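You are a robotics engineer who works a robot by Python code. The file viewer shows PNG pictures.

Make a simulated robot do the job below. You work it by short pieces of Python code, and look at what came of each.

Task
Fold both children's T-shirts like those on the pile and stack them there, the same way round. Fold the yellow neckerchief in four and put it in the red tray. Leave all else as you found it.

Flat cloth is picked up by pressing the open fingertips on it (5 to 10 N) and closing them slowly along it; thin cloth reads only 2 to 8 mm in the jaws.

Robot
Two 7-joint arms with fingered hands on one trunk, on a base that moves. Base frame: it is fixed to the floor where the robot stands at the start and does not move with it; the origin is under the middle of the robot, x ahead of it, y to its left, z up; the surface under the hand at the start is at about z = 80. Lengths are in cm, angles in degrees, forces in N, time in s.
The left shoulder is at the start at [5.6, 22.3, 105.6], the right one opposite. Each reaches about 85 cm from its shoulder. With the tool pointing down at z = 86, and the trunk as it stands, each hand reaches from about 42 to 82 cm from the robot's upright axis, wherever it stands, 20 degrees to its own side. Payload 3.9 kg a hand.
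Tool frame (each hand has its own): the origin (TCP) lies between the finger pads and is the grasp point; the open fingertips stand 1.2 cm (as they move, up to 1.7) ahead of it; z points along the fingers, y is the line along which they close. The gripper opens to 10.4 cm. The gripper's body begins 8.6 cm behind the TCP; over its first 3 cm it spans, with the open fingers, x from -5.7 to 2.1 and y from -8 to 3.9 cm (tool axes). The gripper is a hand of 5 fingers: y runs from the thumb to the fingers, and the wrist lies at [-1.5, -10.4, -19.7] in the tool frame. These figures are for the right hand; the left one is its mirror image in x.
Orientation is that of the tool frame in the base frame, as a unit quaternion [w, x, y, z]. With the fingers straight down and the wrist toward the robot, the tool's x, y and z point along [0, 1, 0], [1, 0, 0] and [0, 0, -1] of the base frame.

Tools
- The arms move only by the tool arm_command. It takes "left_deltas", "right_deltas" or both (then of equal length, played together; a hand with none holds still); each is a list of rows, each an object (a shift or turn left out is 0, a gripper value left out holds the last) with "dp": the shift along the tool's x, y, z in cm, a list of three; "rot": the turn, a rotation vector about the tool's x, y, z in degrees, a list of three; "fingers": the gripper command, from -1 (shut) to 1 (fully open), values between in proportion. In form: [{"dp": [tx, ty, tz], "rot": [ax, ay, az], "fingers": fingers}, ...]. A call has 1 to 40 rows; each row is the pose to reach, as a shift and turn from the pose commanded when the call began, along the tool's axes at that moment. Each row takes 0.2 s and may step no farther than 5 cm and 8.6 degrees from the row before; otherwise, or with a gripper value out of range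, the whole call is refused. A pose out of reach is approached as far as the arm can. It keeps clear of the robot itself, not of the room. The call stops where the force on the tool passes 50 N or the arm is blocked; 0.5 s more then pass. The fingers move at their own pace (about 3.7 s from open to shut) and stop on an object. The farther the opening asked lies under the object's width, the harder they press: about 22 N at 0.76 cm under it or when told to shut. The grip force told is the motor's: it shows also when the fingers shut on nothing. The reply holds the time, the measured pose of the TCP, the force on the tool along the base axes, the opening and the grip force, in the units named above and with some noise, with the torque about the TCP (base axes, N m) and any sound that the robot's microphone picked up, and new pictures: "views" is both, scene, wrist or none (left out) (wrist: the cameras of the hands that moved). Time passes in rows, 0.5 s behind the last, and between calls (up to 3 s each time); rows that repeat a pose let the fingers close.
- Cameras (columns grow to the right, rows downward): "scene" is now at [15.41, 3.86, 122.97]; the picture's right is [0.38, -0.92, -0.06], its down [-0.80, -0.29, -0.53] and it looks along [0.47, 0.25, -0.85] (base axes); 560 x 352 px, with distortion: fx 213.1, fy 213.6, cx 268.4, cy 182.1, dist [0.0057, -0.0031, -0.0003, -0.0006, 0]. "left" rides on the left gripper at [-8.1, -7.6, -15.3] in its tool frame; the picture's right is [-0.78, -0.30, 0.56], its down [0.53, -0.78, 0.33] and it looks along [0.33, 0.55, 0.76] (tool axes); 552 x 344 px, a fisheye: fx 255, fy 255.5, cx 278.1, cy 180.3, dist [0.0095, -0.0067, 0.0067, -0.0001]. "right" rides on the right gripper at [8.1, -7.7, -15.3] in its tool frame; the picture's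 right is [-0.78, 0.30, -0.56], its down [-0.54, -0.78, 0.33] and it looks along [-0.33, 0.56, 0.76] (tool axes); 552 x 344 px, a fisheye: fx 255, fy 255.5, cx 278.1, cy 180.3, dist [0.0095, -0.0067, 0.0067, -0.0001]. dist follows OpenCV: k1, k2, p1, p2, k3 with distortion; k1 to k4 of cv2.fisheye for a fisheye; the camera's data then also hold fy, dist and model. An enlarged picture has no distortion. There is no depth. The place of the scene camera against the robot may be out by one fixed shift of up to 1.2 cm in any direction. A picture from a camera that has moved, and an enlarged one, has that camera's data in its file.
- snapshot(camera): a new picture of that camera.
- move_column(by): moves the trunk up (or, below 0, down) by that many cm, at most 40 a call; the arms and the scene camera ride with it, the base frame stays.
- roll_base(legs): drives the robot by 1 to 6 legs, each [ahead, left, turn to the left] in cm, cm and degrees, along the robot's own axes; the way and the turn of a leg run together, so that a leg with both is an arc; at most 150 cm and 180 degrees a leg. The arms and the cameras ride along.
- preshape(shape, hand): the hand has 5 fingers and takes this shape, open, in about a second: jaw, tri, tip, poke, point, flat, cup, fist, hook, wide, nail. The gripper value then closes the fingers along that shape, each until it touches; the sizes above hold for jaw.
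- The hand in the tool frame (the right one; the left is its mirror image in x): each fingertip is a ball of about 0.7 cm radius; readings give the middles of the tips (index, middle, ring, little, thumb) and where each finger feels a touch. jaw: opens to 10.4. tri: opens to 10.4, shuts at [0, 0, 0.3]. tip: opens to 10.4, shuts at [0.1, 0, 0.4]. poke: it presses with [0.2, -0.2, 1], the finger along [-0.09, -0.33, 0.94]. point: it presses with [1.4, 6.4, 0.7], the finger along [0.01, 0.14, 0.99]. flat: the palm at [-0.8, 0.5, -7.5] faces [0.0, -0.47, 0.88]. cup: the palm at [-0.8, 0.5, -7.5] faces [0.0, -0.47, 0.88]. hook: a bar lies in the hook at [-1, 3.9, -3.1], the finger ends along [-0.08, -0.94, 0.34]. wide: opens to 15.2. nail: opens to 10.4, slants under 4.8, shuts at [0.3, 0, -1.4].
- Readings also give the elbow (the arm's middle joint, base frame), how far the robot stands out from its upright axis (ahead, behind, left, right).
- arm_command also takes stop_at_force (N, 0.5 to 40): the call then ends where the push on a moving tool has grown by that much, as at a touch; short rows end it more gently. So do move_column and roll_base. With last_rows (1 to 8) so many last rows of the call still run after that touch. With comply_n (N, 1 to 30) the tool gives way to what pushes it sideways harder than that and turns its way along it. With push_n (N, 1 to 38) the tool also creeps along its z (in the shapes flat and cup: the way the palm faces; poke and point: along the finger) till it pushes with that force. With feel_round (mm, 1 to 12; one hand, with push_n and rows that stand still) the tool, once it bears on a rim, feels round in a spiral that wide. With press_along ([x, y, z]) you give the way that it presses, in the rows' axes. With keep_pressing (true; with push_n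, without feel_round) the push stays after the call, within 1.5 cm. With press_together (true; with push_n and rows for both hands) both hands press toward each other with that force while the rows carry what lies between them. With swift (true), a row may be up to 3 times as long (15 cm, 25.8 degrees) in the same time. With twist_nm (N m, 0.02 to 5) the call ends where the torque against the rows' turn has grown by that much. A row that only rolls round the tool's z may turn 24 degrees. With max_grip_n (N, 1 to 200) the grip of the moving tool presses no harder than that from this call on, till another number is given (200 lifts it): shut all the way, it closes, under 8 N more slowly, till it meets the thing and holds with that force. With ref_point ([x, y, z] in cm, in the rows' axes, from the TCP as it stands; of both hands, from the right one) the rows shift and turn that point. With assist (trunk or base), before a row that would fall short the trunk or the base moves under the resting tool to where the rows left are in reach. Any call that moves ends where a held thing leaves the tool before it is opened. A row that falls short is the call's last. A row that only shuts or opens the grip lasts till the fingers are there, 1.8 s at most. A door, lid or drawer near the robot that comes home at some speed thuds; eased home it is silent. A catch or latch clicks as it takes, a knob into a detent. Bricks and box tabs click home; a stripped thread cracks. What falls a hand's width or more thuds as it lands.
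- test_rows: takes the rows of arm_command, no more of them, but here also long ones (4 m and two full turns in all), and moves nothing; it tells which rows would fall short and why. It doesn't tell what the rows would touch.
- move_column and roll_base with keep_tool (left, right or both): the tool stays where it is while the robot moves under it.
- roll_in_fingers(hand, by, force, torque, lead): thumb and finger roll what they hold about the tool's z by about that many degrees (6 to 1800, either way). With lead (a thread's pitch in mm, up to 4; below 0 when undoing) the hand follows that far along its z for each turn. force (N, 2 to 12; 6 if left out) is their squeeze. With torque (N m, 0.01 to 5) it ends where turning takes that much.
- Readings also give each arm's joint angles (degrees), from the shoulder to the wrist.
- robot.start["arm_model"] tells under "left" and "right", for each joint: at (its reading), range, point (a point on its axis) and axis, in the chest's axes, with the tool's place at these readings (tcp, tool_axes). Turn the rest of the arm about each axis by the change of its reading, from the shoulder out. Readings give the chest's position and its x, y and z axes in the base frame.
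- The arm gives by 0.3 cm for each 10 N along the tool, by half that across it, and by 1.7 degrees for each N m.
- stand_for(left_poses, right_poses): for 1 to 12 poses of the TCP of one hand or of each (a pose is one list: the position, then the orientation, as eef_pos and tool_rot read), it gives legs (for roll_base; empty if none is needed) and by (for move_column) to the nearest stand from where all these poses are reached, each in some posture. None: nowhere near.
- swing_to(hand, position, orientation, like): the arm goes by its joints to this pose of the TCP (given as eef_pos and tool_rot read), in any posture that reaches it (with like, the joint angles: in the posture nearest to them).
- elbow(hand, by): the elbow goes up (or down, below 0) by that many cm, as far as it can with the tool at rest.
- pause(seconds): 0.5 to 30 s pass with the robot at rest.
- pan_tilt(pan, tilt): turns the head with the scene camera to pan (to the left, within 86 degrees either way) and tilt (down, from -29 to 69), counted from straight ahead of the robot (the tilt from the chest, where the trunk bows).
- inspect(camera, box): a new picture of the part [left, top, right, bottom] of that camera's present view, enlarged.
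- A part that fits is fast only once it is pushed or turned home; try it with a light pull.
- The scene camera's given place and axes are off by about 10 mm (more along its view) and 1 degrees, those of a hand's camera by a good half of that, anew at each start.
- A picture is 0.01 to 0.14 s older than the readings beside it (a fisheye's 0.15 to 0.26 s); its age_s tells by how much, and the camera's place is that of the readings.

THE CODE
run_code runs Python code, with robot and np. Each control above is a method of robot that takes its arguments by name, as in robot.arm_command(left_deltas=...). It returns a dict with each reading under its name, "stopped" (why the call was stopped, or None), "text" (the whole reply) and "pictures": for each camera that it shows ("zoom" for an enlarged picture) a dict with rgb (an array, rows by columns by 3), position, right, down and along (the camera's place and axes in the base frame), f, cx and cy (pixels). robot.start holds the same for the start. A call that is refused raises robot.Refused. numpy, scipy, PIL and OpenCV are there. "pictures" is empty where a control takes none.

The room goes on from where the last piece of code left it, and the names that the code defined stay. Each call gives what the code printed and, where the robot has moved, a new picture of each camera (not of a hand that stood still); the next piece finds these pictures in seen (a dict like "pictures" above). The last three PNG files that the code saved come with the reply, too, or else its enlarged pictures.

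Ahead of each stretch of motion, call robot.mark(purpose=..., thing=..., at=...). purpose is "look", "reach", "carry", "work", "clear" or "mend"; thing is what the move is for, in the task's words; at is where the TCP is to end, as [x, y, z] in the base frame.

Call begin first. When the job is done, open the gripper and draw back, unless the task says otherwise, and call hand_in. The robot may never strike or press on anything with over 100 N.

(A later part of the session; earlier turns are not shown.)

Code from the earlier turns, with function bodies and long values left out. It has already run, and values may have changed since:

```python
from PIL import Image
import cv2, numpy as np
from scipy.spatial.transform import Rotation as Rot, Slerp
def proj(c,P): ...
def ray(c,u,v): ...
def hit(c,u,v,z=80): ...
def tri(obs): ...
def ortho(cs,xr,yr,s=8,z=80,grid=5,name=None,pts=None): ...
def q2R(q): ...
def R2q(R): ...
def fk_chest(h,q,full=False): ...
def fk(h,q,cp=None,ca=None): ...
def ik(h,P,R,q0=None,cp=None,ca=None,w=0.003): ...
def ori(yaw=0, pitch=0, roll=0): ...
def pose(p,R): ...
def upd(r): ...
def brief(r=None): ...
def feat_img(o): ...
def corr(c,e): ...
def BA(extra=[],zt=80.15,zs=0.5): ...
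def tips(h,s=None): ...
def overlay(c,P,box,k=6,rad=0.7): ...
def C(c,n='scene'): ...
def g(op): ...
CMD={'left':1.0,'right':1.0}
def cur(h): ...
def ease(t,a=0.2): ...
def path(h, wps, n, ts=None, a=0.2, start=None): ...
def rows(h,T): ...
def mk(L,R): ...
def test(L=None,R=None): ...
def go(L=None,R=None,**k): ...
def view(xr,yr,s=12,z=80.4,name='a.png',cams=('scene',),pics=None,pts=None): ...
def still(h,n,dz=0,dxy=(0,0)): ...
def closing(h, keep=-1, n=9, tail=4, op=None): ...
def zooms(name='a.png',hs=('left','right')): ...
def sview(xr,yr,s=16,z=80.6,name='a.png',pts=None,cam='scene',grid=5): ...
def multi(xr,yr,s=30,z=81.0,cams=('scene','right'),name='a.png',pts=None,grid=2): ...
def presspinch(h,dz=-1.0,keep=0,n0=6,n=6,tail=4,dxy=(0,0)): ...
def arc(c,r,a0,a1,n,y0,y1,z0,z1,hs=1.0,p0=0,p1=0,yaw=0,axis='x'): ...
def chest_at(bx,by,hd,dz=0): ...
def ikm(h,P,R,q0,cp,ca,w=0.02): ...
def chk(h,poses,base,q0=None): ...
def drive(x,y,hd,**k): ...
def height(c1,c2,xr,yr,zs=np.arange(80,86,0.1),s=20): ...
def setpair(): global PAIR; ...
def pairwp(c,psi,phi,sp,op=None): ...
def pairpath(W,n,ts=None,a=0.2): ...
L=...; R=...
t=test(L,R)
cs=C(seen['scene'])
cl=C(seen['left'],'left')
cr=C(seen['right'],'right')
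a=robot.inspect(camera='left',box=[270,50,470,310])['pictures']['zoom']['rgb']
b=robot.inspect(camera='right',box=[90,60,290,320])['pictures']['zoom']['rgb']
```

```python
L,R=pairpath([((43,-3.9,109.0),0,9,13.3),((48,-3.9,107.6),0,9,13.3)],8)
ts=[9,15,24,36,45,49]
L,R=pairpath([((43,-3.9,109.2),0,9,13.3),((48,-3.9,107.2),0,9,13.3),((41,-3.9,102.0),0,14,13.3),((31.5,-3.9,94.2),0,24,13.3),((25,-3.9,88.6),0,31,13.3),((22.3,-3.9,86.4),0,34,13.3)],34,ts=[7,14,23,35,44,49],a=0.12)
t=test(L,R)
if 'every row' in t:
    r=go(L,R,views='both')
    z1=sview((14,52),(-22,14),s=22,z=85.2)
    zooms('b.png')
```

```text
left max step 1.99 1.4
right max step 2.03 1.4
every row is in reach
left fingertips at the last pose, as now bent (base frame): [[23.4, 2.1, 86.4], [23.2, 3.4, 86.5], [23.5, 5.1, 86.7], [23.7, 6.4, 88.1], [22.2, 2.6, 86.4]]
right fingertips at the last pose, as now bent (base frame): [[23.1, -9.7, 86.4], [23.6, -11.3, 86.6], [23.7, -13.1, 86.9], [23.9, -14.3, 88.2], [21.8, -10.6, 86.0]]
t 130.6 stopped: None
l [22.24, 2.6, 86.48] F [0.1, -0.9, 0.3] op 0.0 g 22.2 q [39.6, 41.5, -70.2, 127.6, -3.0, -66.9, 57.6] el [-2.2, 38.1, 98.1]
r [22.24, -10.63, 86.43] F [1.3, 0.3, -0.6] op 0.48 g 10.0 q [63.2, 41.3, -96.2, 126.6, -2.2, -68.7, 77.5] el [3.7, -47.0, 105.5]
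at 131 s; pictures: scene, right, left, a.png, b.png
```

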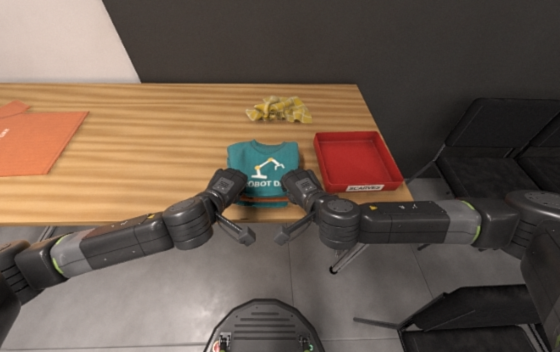

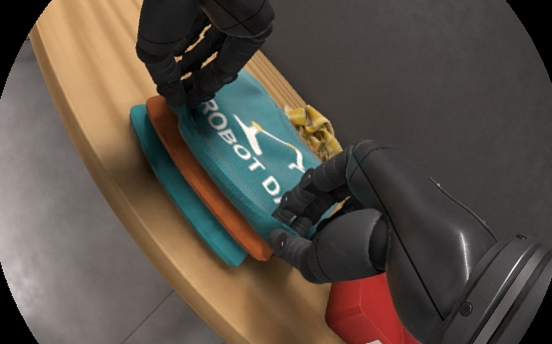

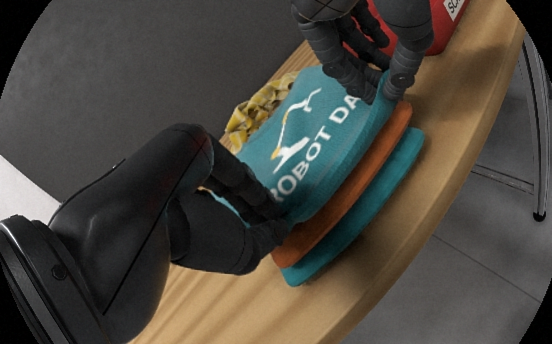

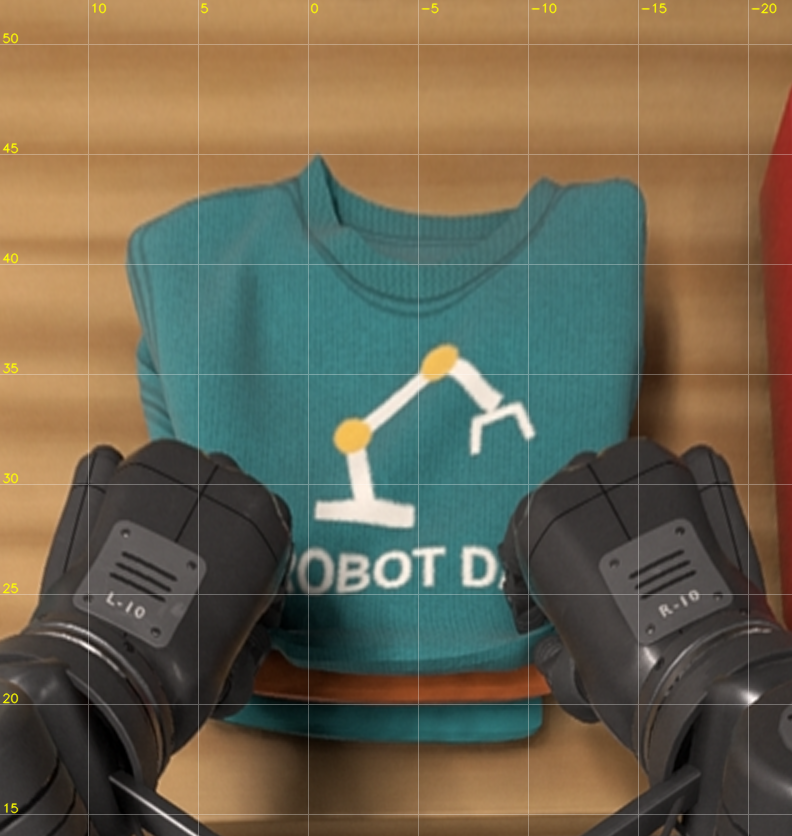

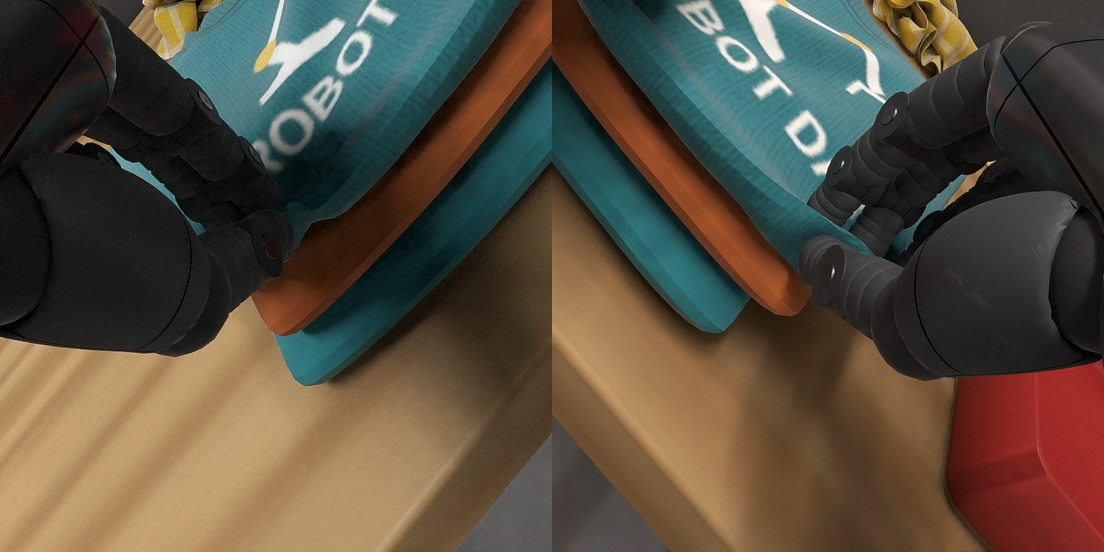

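```python
robot.mark(purpose='mend', thing="teal T-shirt, shoulders too wide", at=[43.5,21.3,83])
L,R=pairpath([((26,-3.9,92),0,26,13.3),((34,-3.9,103),0,14,13.3),((42,-3.0,109.5),0,9,13.3)],14)
t=test(L,R)
if 'every row' in t:
    r=go(L,R)
    r=drive(-2,28,0)
    Image.fromarray(robot.inspect(camera='scene',box=[200,50,340,200])['pictures']['zoom']['rgb']).save('a.png')
```

```text
left max step 2.77 3.2
right max step 2.77 3.1
every row is in reach
left fingertips at the last pose, as now bent (base frame): [[43.0, 3.0, 108.9], [43.0, 4.4, 109.1], [43.3, 6.1, 109.2], [44.1, 7.3, 110.4], [42.0, 3.5, 109.3]]
right fingertips at the last pose, as now bent (base frame): [[42.7, -8.6, 109.1], [43.2, -10.2, 109.1], [43.4, -12.0, 109.4], [44.2, -13.3, 110.5], [41.4, -9.5, 109.4]]
t 134.3 stopped: None
l [42.08, 3.55, 109.45] F [-0.2, -0.9, -0.6] op 0.0 g 22.0 q [85.1, 19.8, -54.3, 70.4, 61.2, -83.3, 19.5] el [12.8, 27.3, 115.6]
r [41.94, -9.56, 109.5] F [0.0, 0.5, -0.7] op 0.48 g 9.9 q [97.7, 20.4, -78.2, 68.2, 77.6, -70.4, 25.8] el [12.3, -36.5, 121.7]
t 137.4 stopped: None
l [60.63, 36.72, 109.45] F [-0.1, -0.7, -0.1] op 0.0 g 22.2 q [85.0, 19.9, -54.3, 70.6, 61.1, -83.2, 19.6] el [31.1, 60.2, 115.6]
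r [60.65, 23.58, 109.53] F [-0.1, 0.5, -0.4] op 0.48 g 9.3 q [97.7, 20.5, -78.2, 68.3, 77.5, -70.3, 25.9] el [31.2, -3.6, 121.7]
base [-2.25, 28.22, 0.1]
at 137 s; pictures: scene, right, left, a.png
```

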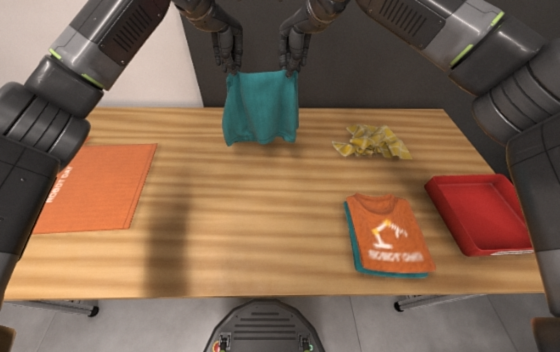

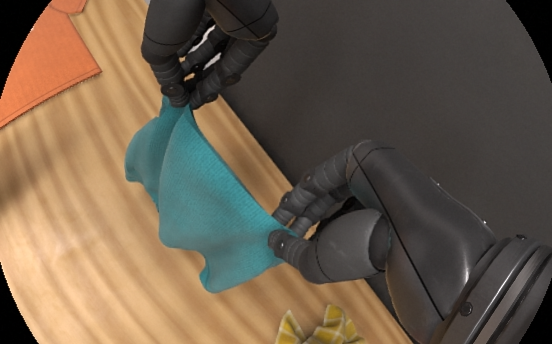

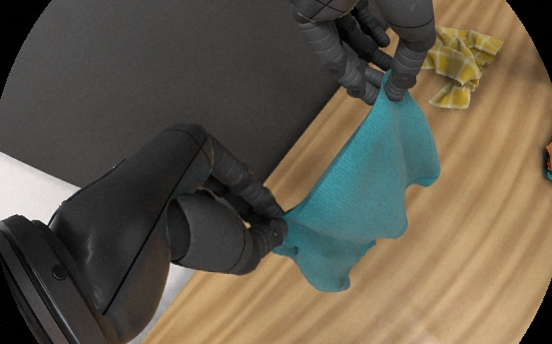

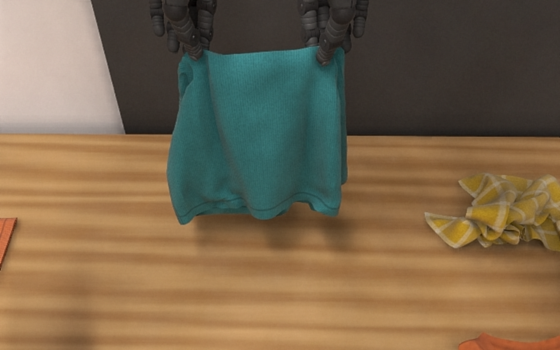

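```python
y0=30.2
L,R=pairpath([((66,y0,106.5),0,9,13.3),((67.5,y0,103.5),0,9,13.3),((61,y0,98.3),0,14,13.3),((52.5,y0,91.0),0,22,13.3),((46.3,y0,85.3),0,28,13.3),((43.5,y0,83.0),0,30,13.3)],28,ts=[6,10,19,31,40,45],a=0.12)
t=test(L,R)
if 'every row' in t:
    r=go(L,R,views='both')
    z1=sview((36,76),(10,50),s=20,z=82)
```

```text
left max step 2.01 1.2
right max step 2.01 1.2
every row is in reach
left fingertips at the last pose, as now bent (base frame): [[44.6, 36.2, 82.9], [44.5, 37.6, 83.0], [44.8, 39.3, 83.2], [45.1, 40.6, 84.6], [43.4, 36.7, 82.9]]
right fingertips at the last pose, as now bent (base frame): [[44.3, 24.5, 82.9], [44.8, 22.9, 83.1], [44.9, 21.1, 83.4], [45.3, 19.9, 84.7], [43.0, 23.6, 82.6]]
t 146.0 stopped: None
l [43.49, 36.82, 83.04] F [-0.3, -1.1, -0.2] op 0.0 g 22.0 q [36.0, 40.4, -64.0, 118.9, 3.9, -59.3, 50.8] el [15.1, 70.4, 97.0]
r [43.45, 23.57, 83.0] F [0.7, 0.3, -1.0] op 0.51 g 10.1 q [59.6, 37.4, -92.3, 117.0, 2.0, -63.3, 74.1] el [23.1, -12.4, 103.5]
at 146 s; pictures: scene, right, left, a.png
```

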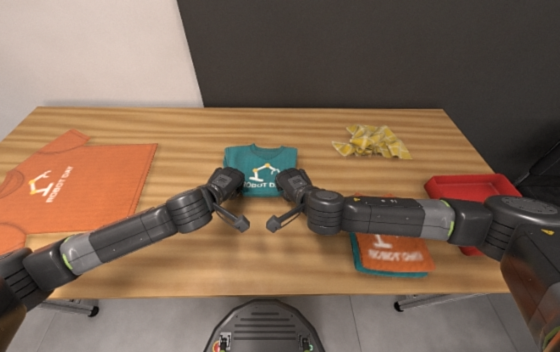

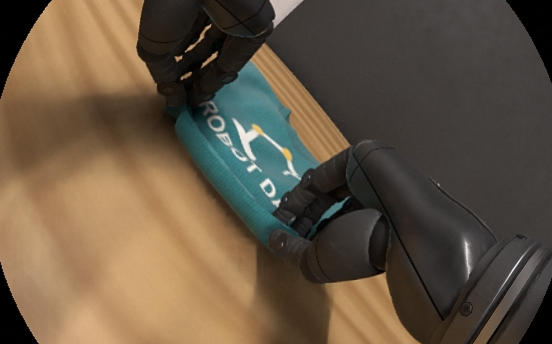

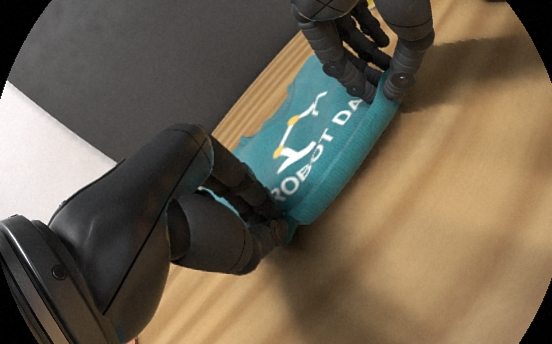

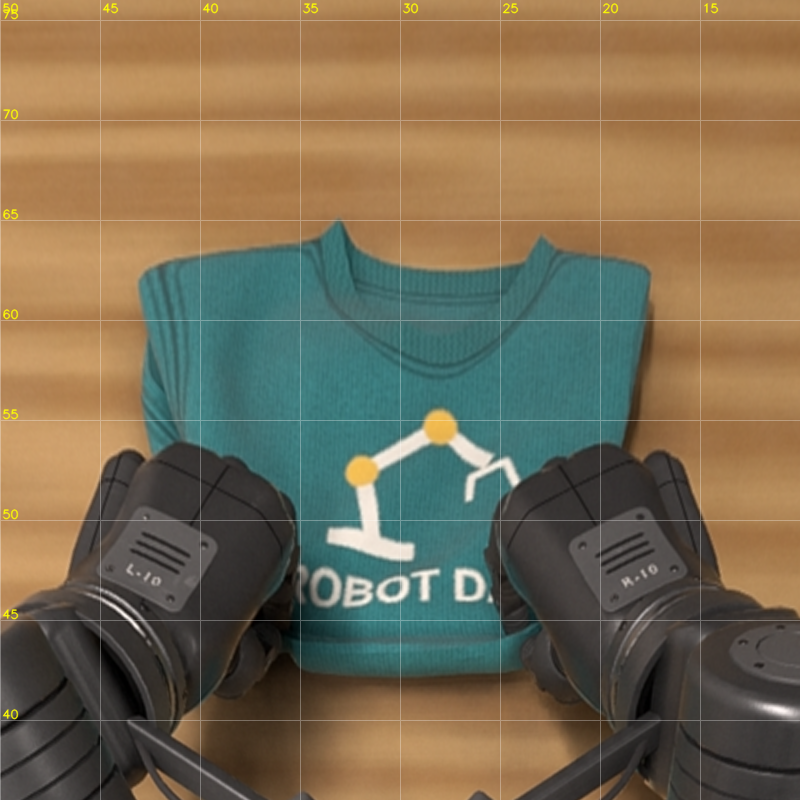

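```python
OP=2.2
pl,Rl=cur('left'); pr,Rr=cur('right')
L=path('left',[(pl+[-0.9,-0.3,0.3],Rl,2.2),(pl+[0,1,5],ori(-20,12,-4),OP),([59,43,89],ori(-12,0,0),OP)],16,ts=[5,8,16],a=0.12)
R=path('right',[(pr+[-0.9,0.3,0.3],Rr,2.2),(pr+[0,-1,5],ori(20,12,4),OP),([59,17,89],ori(12,0,0),OP)],16,ts=[5,8,16],a=0.12)
r=go(L,R,views='both')
z1=sview((36,72),(10,50),s=20,z=81.5)
zz=multi((48,68),(12,48),s=16,z=81.5,cams=('left','right'),name='b.png')
```

```text
t 149.7 stopped: None
l [59.03, 42.98, 89.04] F [-0.1, -0.2, -0.2] op 2.09 g 0.0 q [61.3, 30.0, -57.9, 82.8, 42.3, -68.3, 32.3] el [25.5, 65.5, 104.2]
r [58.97, 16.96, 89.13] F [-0.1, 0.1, -0.3] op 2.14 g 0.0 q [78.3, 30.7, -85.3, 82.1, 51.8, -58.7, 48.0] el [28.5, -9.0, 111.4]
at 150 s; pictures: scene, right, left, a.png, b.png
```

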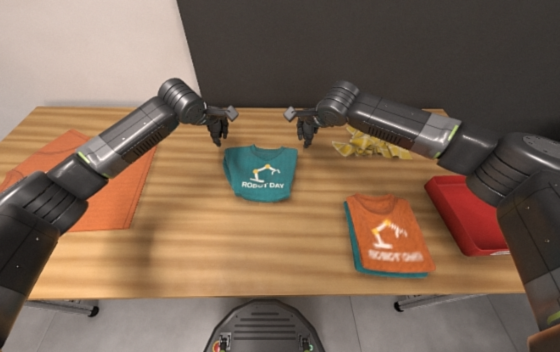

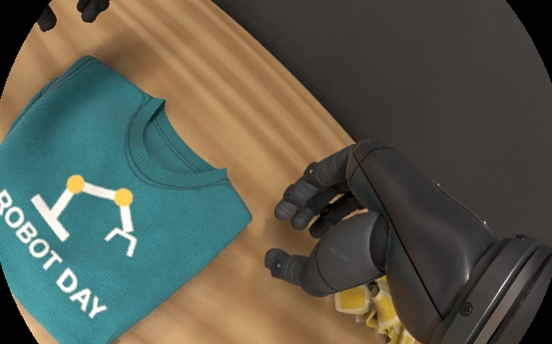

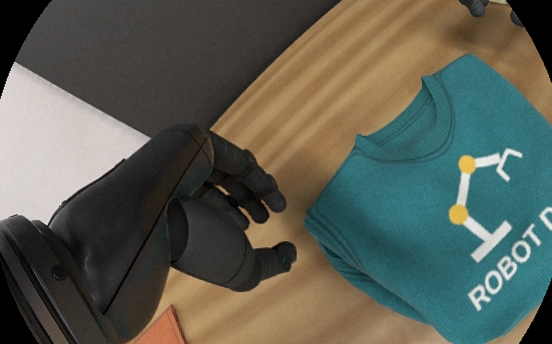

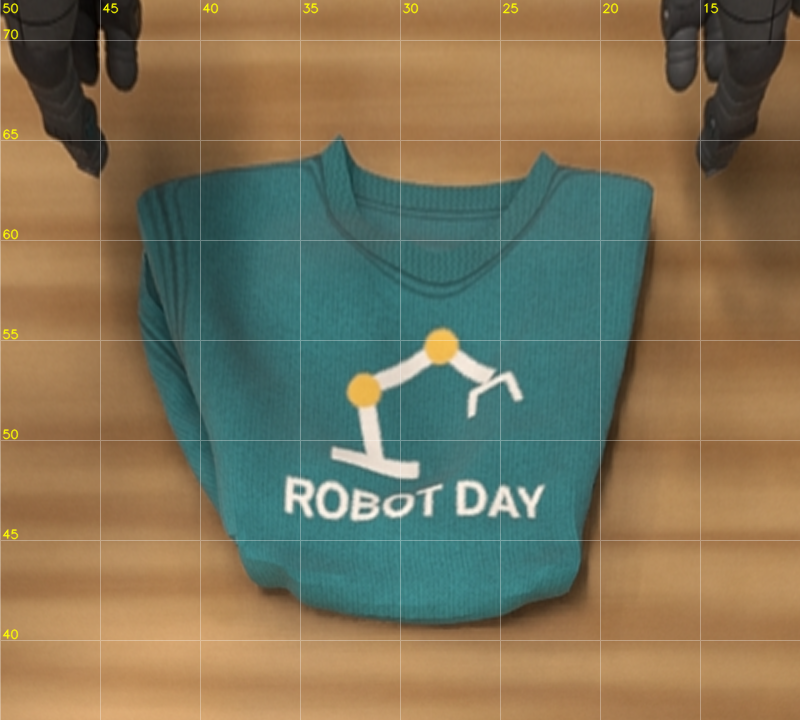

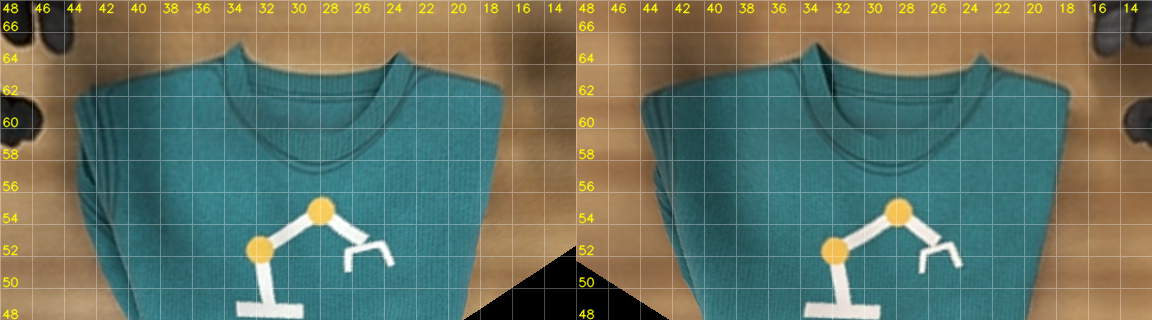

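```python
for base in [(-12,28.2,0),(-13.5,28.2,0)]:
    print(base)
    ql=chk('left',[((62.7,36.7,81.5),ori(-15,-3)),((42,36.7,99),ori(-15,0)),((22,36.7,82.5),ori(-15,0)),((22,36.7,82.5),ori(-30,0)),((22,36.7,82.5),ori(-15,15))],base)
print(height(zz['left'],zz['right'],(58,63),(35,39)),height(zz['left'],zz['right'],(58,63),(18,22)),height(zz['left'],zz['right'],(50,56),(25,34)))
```

```text
(-12, 28.2, 0)
   l [63. 37. 82.] err 3.0 margin 5 [ 75.  -6. -53.   7.  52. -41.  -4.] el [ 22.  45. 110.]
   l [42. 37. 99.] err 0.0 margin 31 [ 71.  31. -61. 101.  48. -84.  45.] el [ 18.  66. 109.]
   l [22. 37. 82.] err 0.0 margin 11 [ 43.  42. -76. 133.  16. -84.  68.] el [ 8. 71. 99.]
   l [22. 37. 82.] err 0.0 margin 12 [ 46.  47. -77. 132.  23. -71.  54.] el [  7.  73. 101.]
   l [22. 37. 82.] err 0.0 margin 8 [ 30.  44. -75. 136. -10. -77.  70.] el [ 2. 72. 97.]
(-13.5, 28.2, 0)
   l [63. 37. 82.] err 4.2 margin 5 [ 75.  -6. -54.   7.  53. -40.  -4.] el [ 20.  46. 110.]
   l [42. 37. 99.] err 0.0 margin 32 [ 72.  30. -62.  98.  49. -83.  43.] el [ 17.  65. 109.]
   l [22. 37. 82.] err 0.0 margin 13 [ 44.  41. -75. 131.  18. -83.  67.] el [ 7. 70. 99.]
   l [22. 37. 82.] err 0.0 margin 14 [ 47.  46. -76. 130.  25. -70.  53.] el [  6.  73. 102.]
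   l [22. 37. 82.] err 0.0 margin 10 [ 32.  44. -74. 134.  -8. -75.  69.] el [ 2. 72. 97.]
(82.1, 0.74) (82.6, 0.9) (81.5, 0.92)
at 150 s; pictures: none, as the robot has not moved
```

```python
robot.mark(purpose='mend', thing="teal T-shirt, take the shoulders to open it", at=[62.6,20,81.9])
r=drive(-8,28.2,0)
OP=2.1
oL=ori(-15,-3,0); oR=ori(13,-3,0)
L=path('left',[([61.5,38,86],oL,OP),([63.0,36.8,83.8],oL,OP)],9)
R=path('right',[([61.5,19.5,86],oR,OP),([62.7,20.0,83.8],oR,OP)],9)
t=test(L,R)
if 'every row' in t:
    r=go(L,R,views='both')
    zz=multi((54,68),(14,46),s=18,z=82,cams=('left','right'),name='a.png',pts=list(tips('left'))+list(tips('right')))
    zooms('b.png')
```

```text
t 151.4 stopped: None
l [53.27, 42.91, 88.96] F [-0.3, 0.1, 0.2] op 2.09 g 0.0 q [61.4, 29.9, -57.9, 82.5, 42.4, -68.3, 32.1] el [19.7, 65.4, 104.2]
r [53.2, 16.89, 89.05] F [0.0, -0.1, -0.4] op 2.14 g 0.0 q [78.2, 30.6, -85.3, 81.9, 51.7, -58.7, 48.0] el [22.6, -9.0, 111.4]
base [-7.64, 27.92, 0.3]
left max step 1.92 0.8
right max step 1.81 0.6
every row is in reach
left fingertips at the last pose, as now bent (base frame): [[64.5, 35.8, 83.4], [64.9, 37.4, 83.4], [65.4, 39.0, 83.8], [66.1, 40.3, 85.0], [61.1, 37.3, 83.7]]
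right fingertips at the last pose, as now bent (base frame): [[64.3, 21.0, 83.4], [64.7, 19.3, 83.4], [65.1, 17.7, 83.8], [65.6, 16.2, 85.0], [60.8, 19.5, 83.7]]
t 154.4 stopped: None
l [62.96, 36.8, 83.87] F [0.0, -0.1, 0.0] op 2.09 g 0.0 q [71.7, 1.9, -57.5, 27.5, 48.5, -51.4, 8.0] el [25.2, 49.9, 107.9]
r [62.72, 20.0, 83.84] F [0.1, 0.1, -0.2] op 2.14 g 0.1 q [76.3, 4.7, -80.4, 30.4, 65.1, -47.6, 17.2] el [25.9, 5.2, 109.7]
at 154 s; pictures: scene, right, left, a.png, b.png
```

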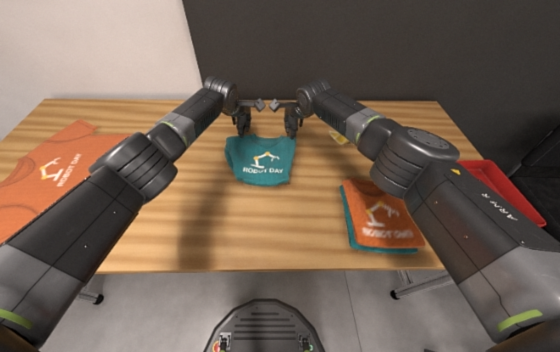

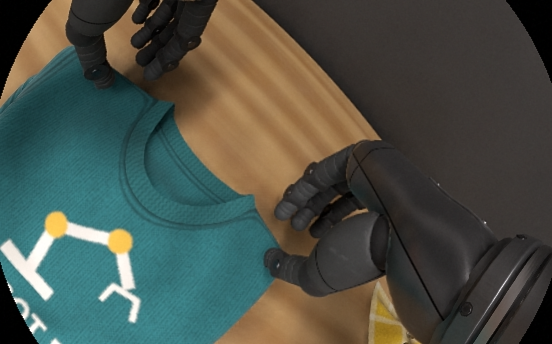

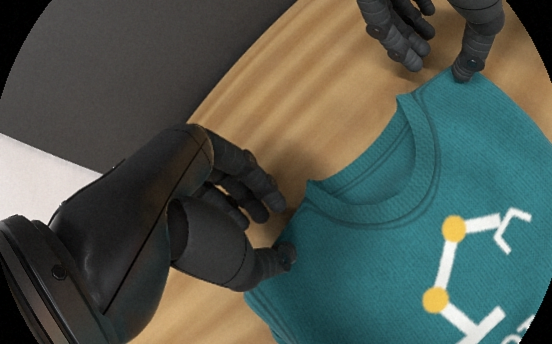

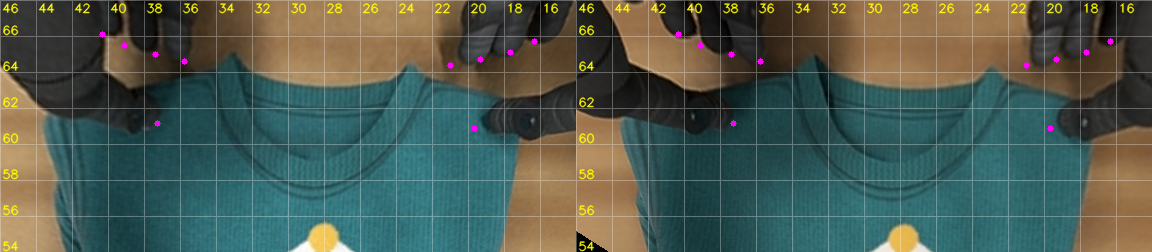

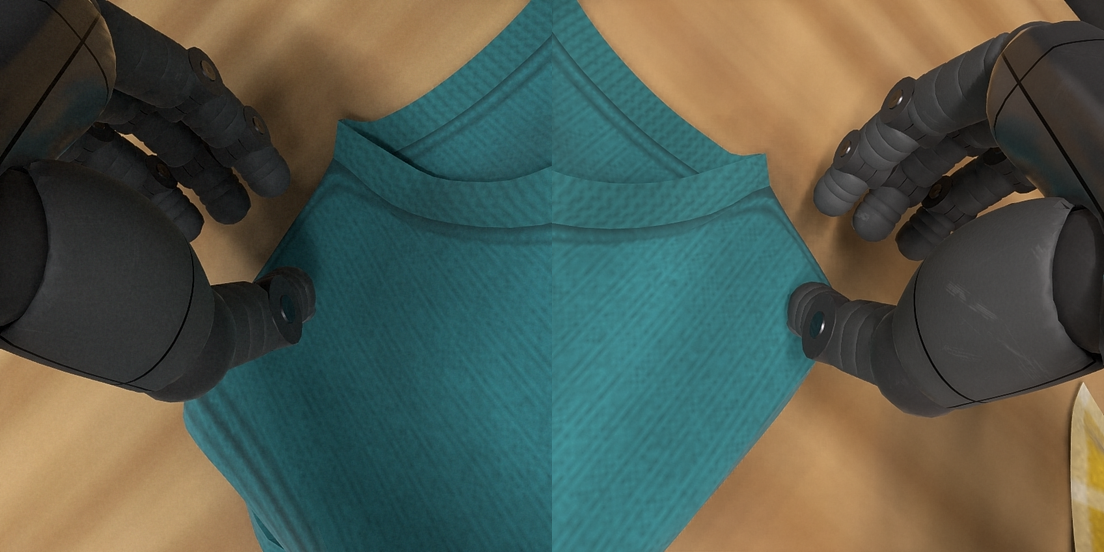

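```python
r=go(presspinch('left',dz=-1.8,keep=-0.4,dxy=(-0.3,0),n0=4,n=5,tail=4),presspinch('right',dz=-1.8,keep=-0.4,dxy=(-0.3,0.2),n0=4,n=5,tail=4),views='wrist'); print(tips('left'),tips('right'))
zooms('b.png')
```

```text
t 156.4 stopped: stopped in row 6 (left hand): the held thing left the tool; the commanded pose is now the measured one
l [62.49, 36.9, 82.04] F [0.0, 0.0, -0.3] op 1.29 g 9.0 q [69.9, 2.0, -57.6, 27.7, 47.8, -49.8, 8.2] el [24.9, 50.0, 106.9]
r [62.26, 20.25, 82.13] F [0.0, 0.0, -0.2] op 1.22 g 9.4 q [74.7, 4.4, -80.5, 30.2, 64.0, -46.0, 18.0] el [25.6, 5.4, 108.8]
[[63.49 36.11 81.72]
 [63.87 37.64 81.82]
 [64.33 39.27 81.91]
 [64.99 40.63 83.18]
 [62.25 36.95 82.1 ]] [[63.18 20.92 81.91]
 [63.34 19.38 81.99]
 [63.89 17.83 82.15]
 [64.4  16.39 83.29]
 [62.32 20.29 82.42]]
at 156 s; pictures: scene, right, left, b.png
```

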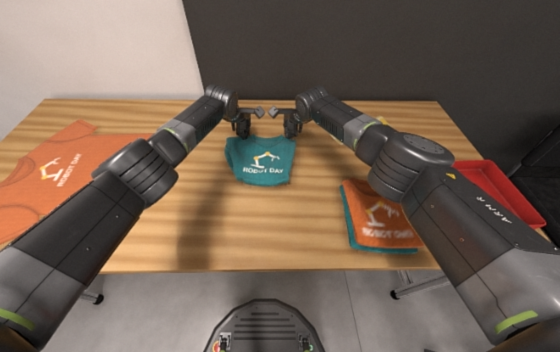

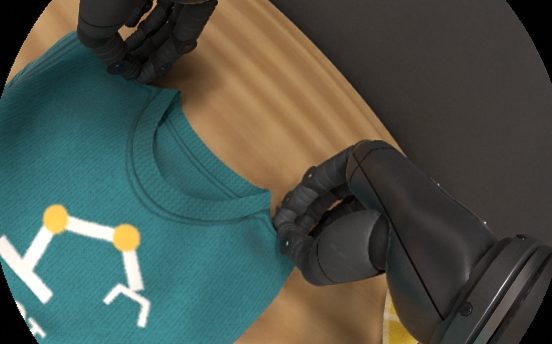

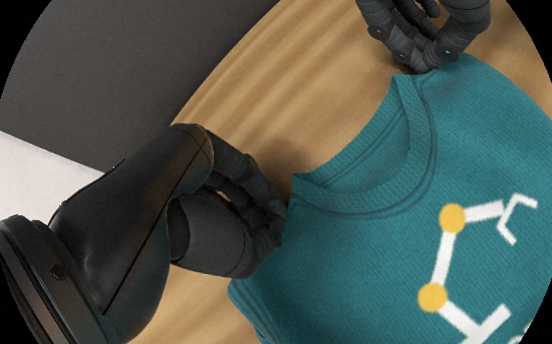

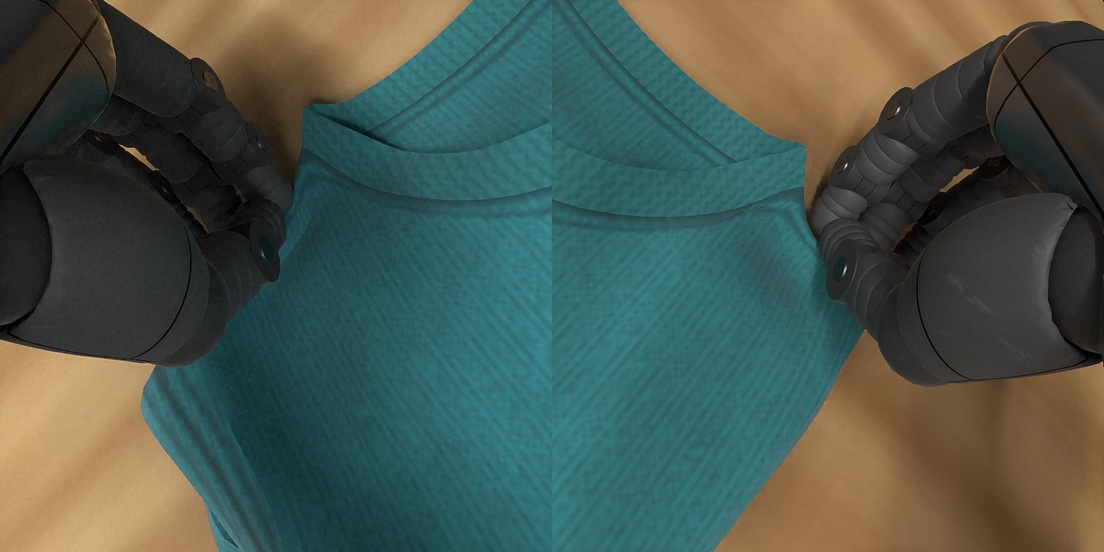

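```python
OP=2.4
CMD['left']=g(1.0); CMD['right']=g(1.0)
L=path('left',[([62.6,36.9,83.3],oL,OP),([62.4,37.0,82.8],oL,OP)],8,ts=[2,3])
R=path('right',[([62.3,20.2,83.3],oR,OP),([62.0,20.0,82.8],oR,OP)],8,ts=[2,3])
r=go(L,R); print(tips('left'),tips('right'))
r=go(presspinch('left',dz=-0.9,keep=-0.6),presspinch('right',dz=-0.9,keep=-0.6),push_n=5,views='wrist'); print(tips('left'),tips('right'))
zooms('b.png')
```

```text
t 160.0 stopped: None
l [62.35, 37.03, 82.8] F [-0.2, -0.2, -0.2] op 2.3 g 0.0 q [69.7, 3.4, -57.5, 31.0, 47.1, -51.5, 9.6] el [24.8, 50.8, 106.8]
r [61.95, 20.0, 82.78] F [0.2, 0.1, -0.2] op 2.07 g 0.0 q [75.0, 6.4, -80.7, 34.3, 62.8, -47.4, 20.3] el [25.6, 4.2, 108.9]
[[63.98 35.99 82.32]
 [64.47 37.5  82.39]
 [64.95 39.16 82.67]
 [65.57 40.64 83.87]
 [60.38 37.64 82.59]] [[63.59 20.96 82.38]
 [64.06 19.33 82.29]
 [64.47 17.77 82.74]
 [64.97 16.27 83.83]
 [60.03 19.53 82.66]]
t 163.9 stopped: stopped in row 16 (right hand): the held thing left the tool; the commanded pose is now the measured one
l [61.79, 37.06, 81.27] F [-0.8, -0.8, 2.3] op 0.41 g 21.6 q [68.0, 3.7, -57.3, 31.4, 46.6, -50.1, 9.7] el [24.5, 51.0, 105.9]
r [61.44, 19.8, 81.26] F [-0.8, 0.2, 3.9] op 0.0 g 0.1 q [73.3, 7.0, -80.6, 35.1, 61.5, -45.9, 21.1] el [25.3, 3.9, 108.0]
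[[62.5  36.33 80.84]
 [62.86 37.89 80.91]
 [62.93 39.63 81.17]
 [63.55 41.13 82.51]
 [62.17 36.99 81.48]] [[61.83 20.55 80.71]
 [62.07 18.92 80.88]
 [62.03 17.16 81.26]
 [62.51 15.64 82.47]
 [61.38 19.74 80.98]]
at 164 s; pictures: scene, right, left, b.png
```

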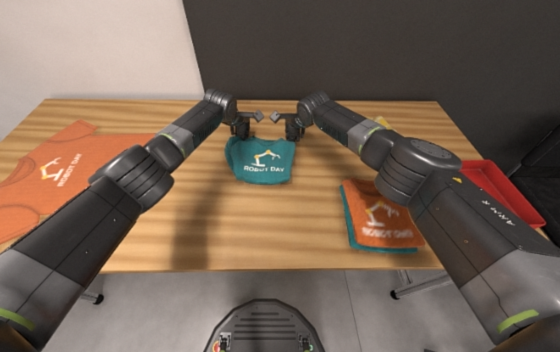

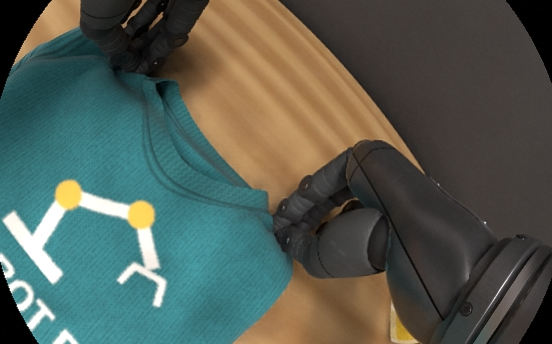

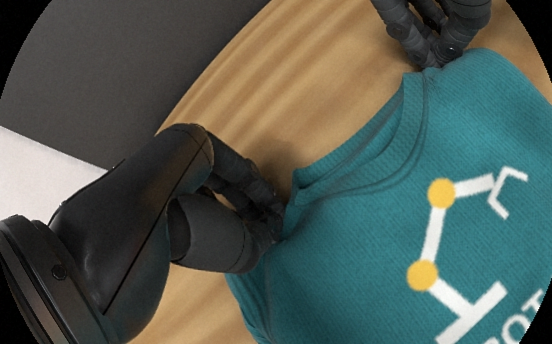

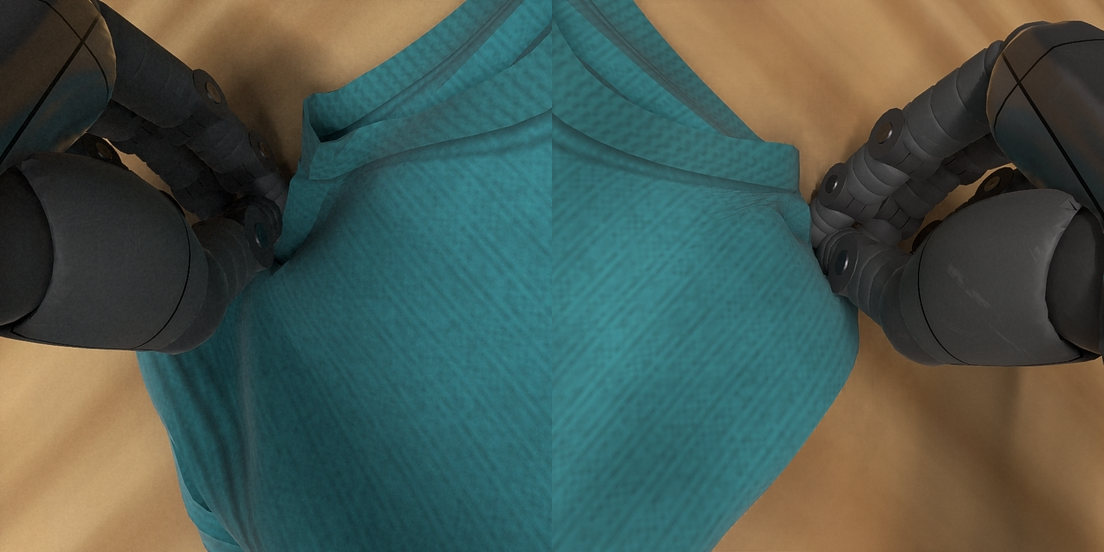

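```python
CMD['right']=-1
R=path('right',[([61.4,19.9,83.0],oR,1.6),([59.9,20.0,83.4],oR,2.5)],9,ts=[1,2])
r=go(None,R,views='wrist'); print(tips('right'))
zz=multi((52,68),(14,34),s=26,z=81.5,cams=('left','right'),name='a.png',pts=list(tips('right')))
```

```text
t 169.8 stopped: None
l [61.84, 37.07, 81.28] F [-0.8, -0.4, 2.5] op 0.39 g 22.4 q [68.0, 3.8, -57.3, 31.6, 46.5, -50.2, 9.9] el [24.5, 51.0, 105.9]
r [59.93, 20.02, 83.24] F [0.2, 0.1, -0.1] op 2.37 g 0.1 q [74.2, 11.9, -81.1, 46.4, 58.5, -50.7, 27.9] el [25.2, 1.1, 108.6]
[[61.79 21.04 82.72]
 [62.15 19.41 82.8 ]
 [62.51 17.74 83.16]
 [63.09 16.35 84.32]
 [57.92 19.58 83.1 ]]
at 170 s; pictures: scene, right, a.png
```

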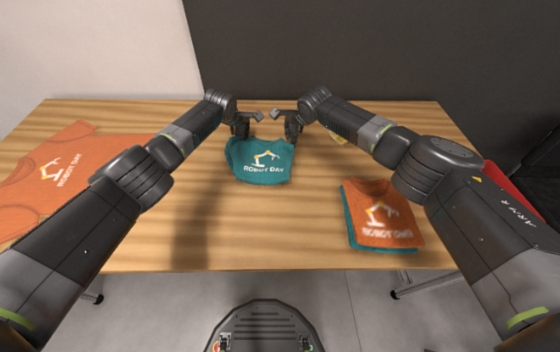

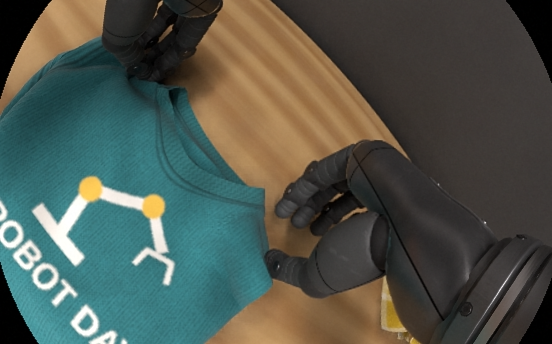

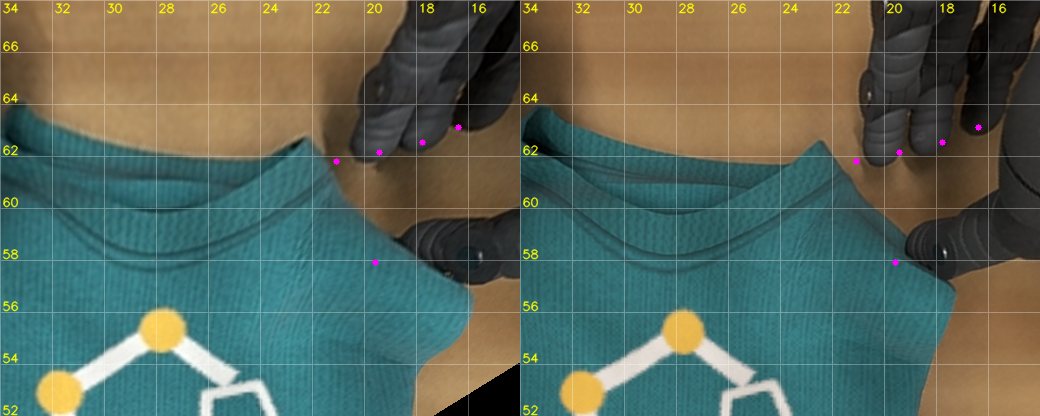

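```python
R=path('right',[([58.0,19.8,84.2],oR,2.5),([56.5,19.6,83.2],oR,2.5)],5)
r=go(None,R)
r=go(None,presspinch('right',dz=-1.4,keep=0),push_n=6,views='wrist'); print(tips('right'))
zooms('b.png')
```

```text
t 172.7 stopped: None
l [61.84, 37.07, 81.28] F [-0.8, -0.4, 2.5] op 0.39 g 22.0 q [68.0, 3.8, -57.3, 31.5, 46.5, -50.2, 9.8] el [24.5, 51.0, 105.9]
r [56.51, 19.56, 83.16] F [0.2, -0.1, 0.1] op 2.39 g 0.1 q [72.6, 19.0, -82.0, 61.7, 53.0, -54.0, 37.5] el [24.2, -2.8, 108.0]
t 176.6 stopped: None
l [61.81, 37.08, 81.26] F [-0.3, -0.2, 1.3] op 0.39 g 22.0 q [68.0, 3.7, -57.3, 31.3, 46.5, -50.1, 9.7] el [24.5, 51.0, 105.9]
r [56.62, 19.62, 81.82] F [1.1, 0.9, 6.2] op 0.69 g 22.0 q [71.2, 18.3, -81.8, 60.0, 52.1, -52.2, 37.0] el [24.0, -2.5, 107.2]
[[57.76 20.38 81.34]
 [57.72 18.76 81.52]
 [57.8  17.11 81.8 ]
 [58.46 15.59 82.99]
 [56.4  19.49 81.89]]
at 177 s; pictures: scene, right, b.png
```

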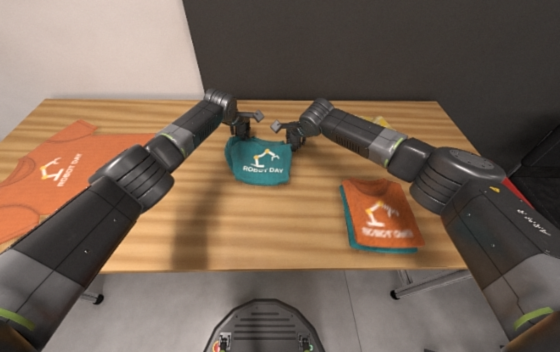

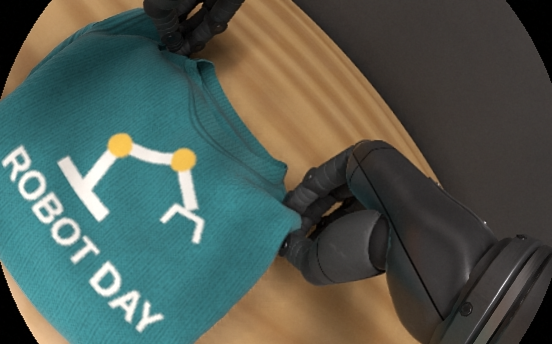

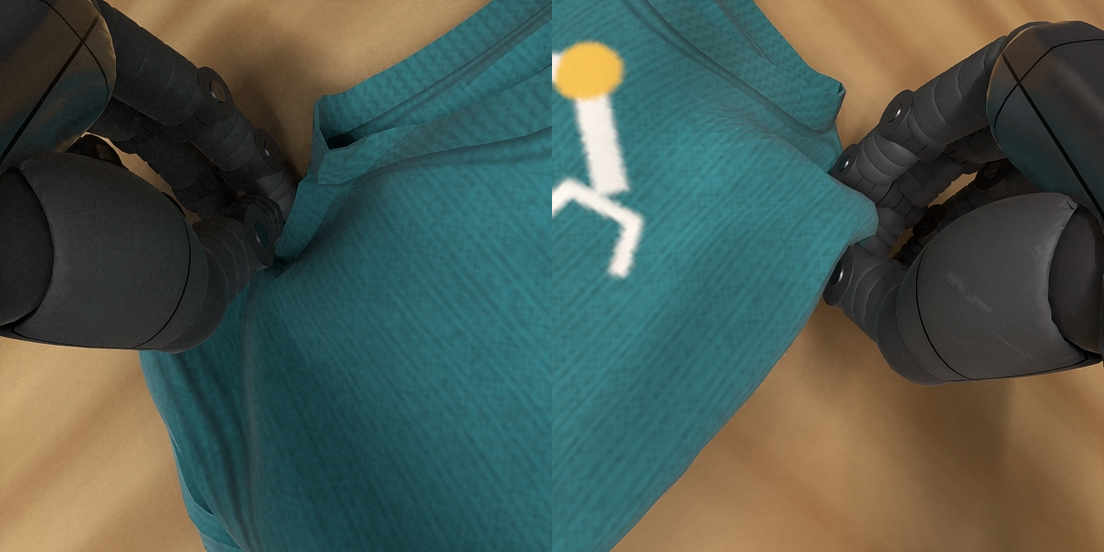

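```python
robot.mark(purpose='mend', thing="teal T-shirt, open the half fold", at=[26,19.8,82.5])
def arcp(c,r,a,y,z0=81.3,hs=0.93): a=np.radians(a); return [c+r*np.cos(a),y,z0+hs*r*np.sin(a)]
L=path('left',[(arcp(41.5,20.0,a,37.0),ori(-15,-3+a/15),0) for a in (20,40,60,80)],13,ts=[1,2,3,4])
R=path('right',[(arcp(41.5,15.2,a,19.7),ori(13,-3+a/15),0) for a in (20,40,60,80)],13,ts=[1,2,3,4])
r=go(L,R,views='both')
Image.fromarray(robot.inspect(camera='scene',box=[190,90,340,220])['pictures']['zoom']['rgb']).save('a.png')
```

```text
t 180.4 stopped: None
l [45.06, 36.87, 99.52] F [0.3, -0.4, 0.0] op 0.12 g 22.4 q [65.9, 29.4, -54.4, 105.5, 43.1, -88.3, 43.2] el [20.9, 65.2, 106.3]
r [44.07, 19.72, 94.82] F [0.1, 0.1, -0.6] op 0.64 g 22.5 q [78.1, 35.9, -79.4, 107.3, 46.5, -75.0, 60.0] el [21.2, -11.7, 111.8]
at 180 s; pictures: scene, right, left, a.png
```

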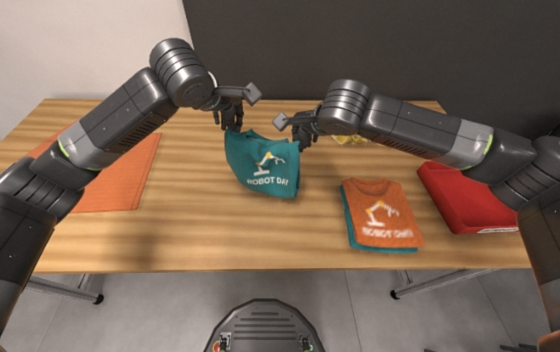

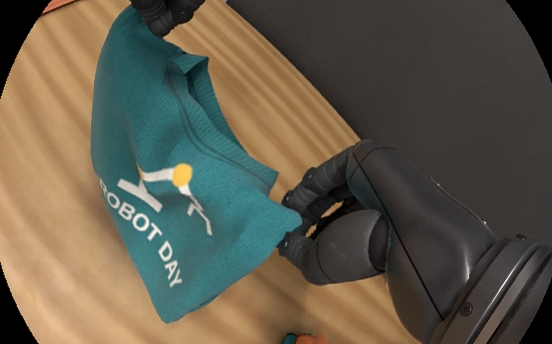

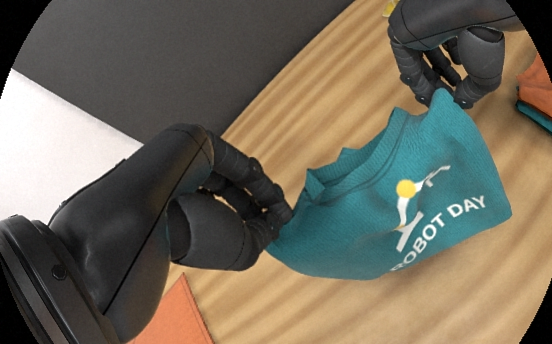

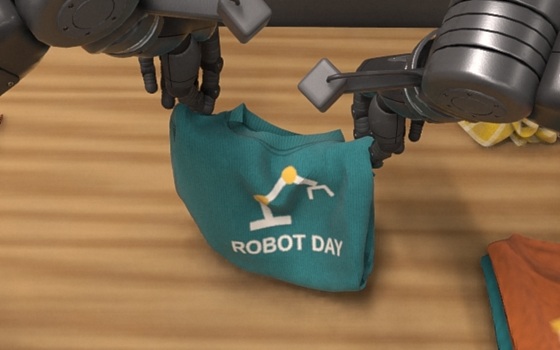

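```python
a=robot.inspect(camera='left',box=[250,60,530,300])['pictures']['zoom']['rgb']; b=robot.inspect(camera='right',box=[60,0,340,335])['pictures']['zoom']['rgb']
Image.fromarray(a).resize((1000,1000*a.shape[0]//a.shape[1])).save('a.png'); Image.fromarray(b).resize((900,900*b.shape[0]//b.shape[1])).save('b.png')
cs=C(seen['scene']); cl=C(seen['left'],'left'); cr=C(seen['right'],'right')
print(tri([(cs,296,197),(cl,510,216),(cr,167,322)]))
print('R of ROBOT',tri([(cs,248,181),(cr,101,184)]),'Y',tri([(cs,287,182),(cr,176,280),(cl,482,201)]))
print(hit(cl,345,149,81),hit(cl,345,149,90))
```

```text
(array([34.23, 20.24, 85.45]), [0.39300931715662035, 0.31081260826066825, 0.08538991140885226])
R of ROBOT (array([39.6 , 33.4 , 85.45]), [0.10416538577601232, 0.1041653857760207]) Y (array([37.51, 22.44, 88.18]), [0.015797398836110352, 0.037960625789713154, 0.030928060761063015])
[58.62 27.2  81.  ] [52.33 28.28 90.  ]
at 181 s; pictures: a.png, b.png
```

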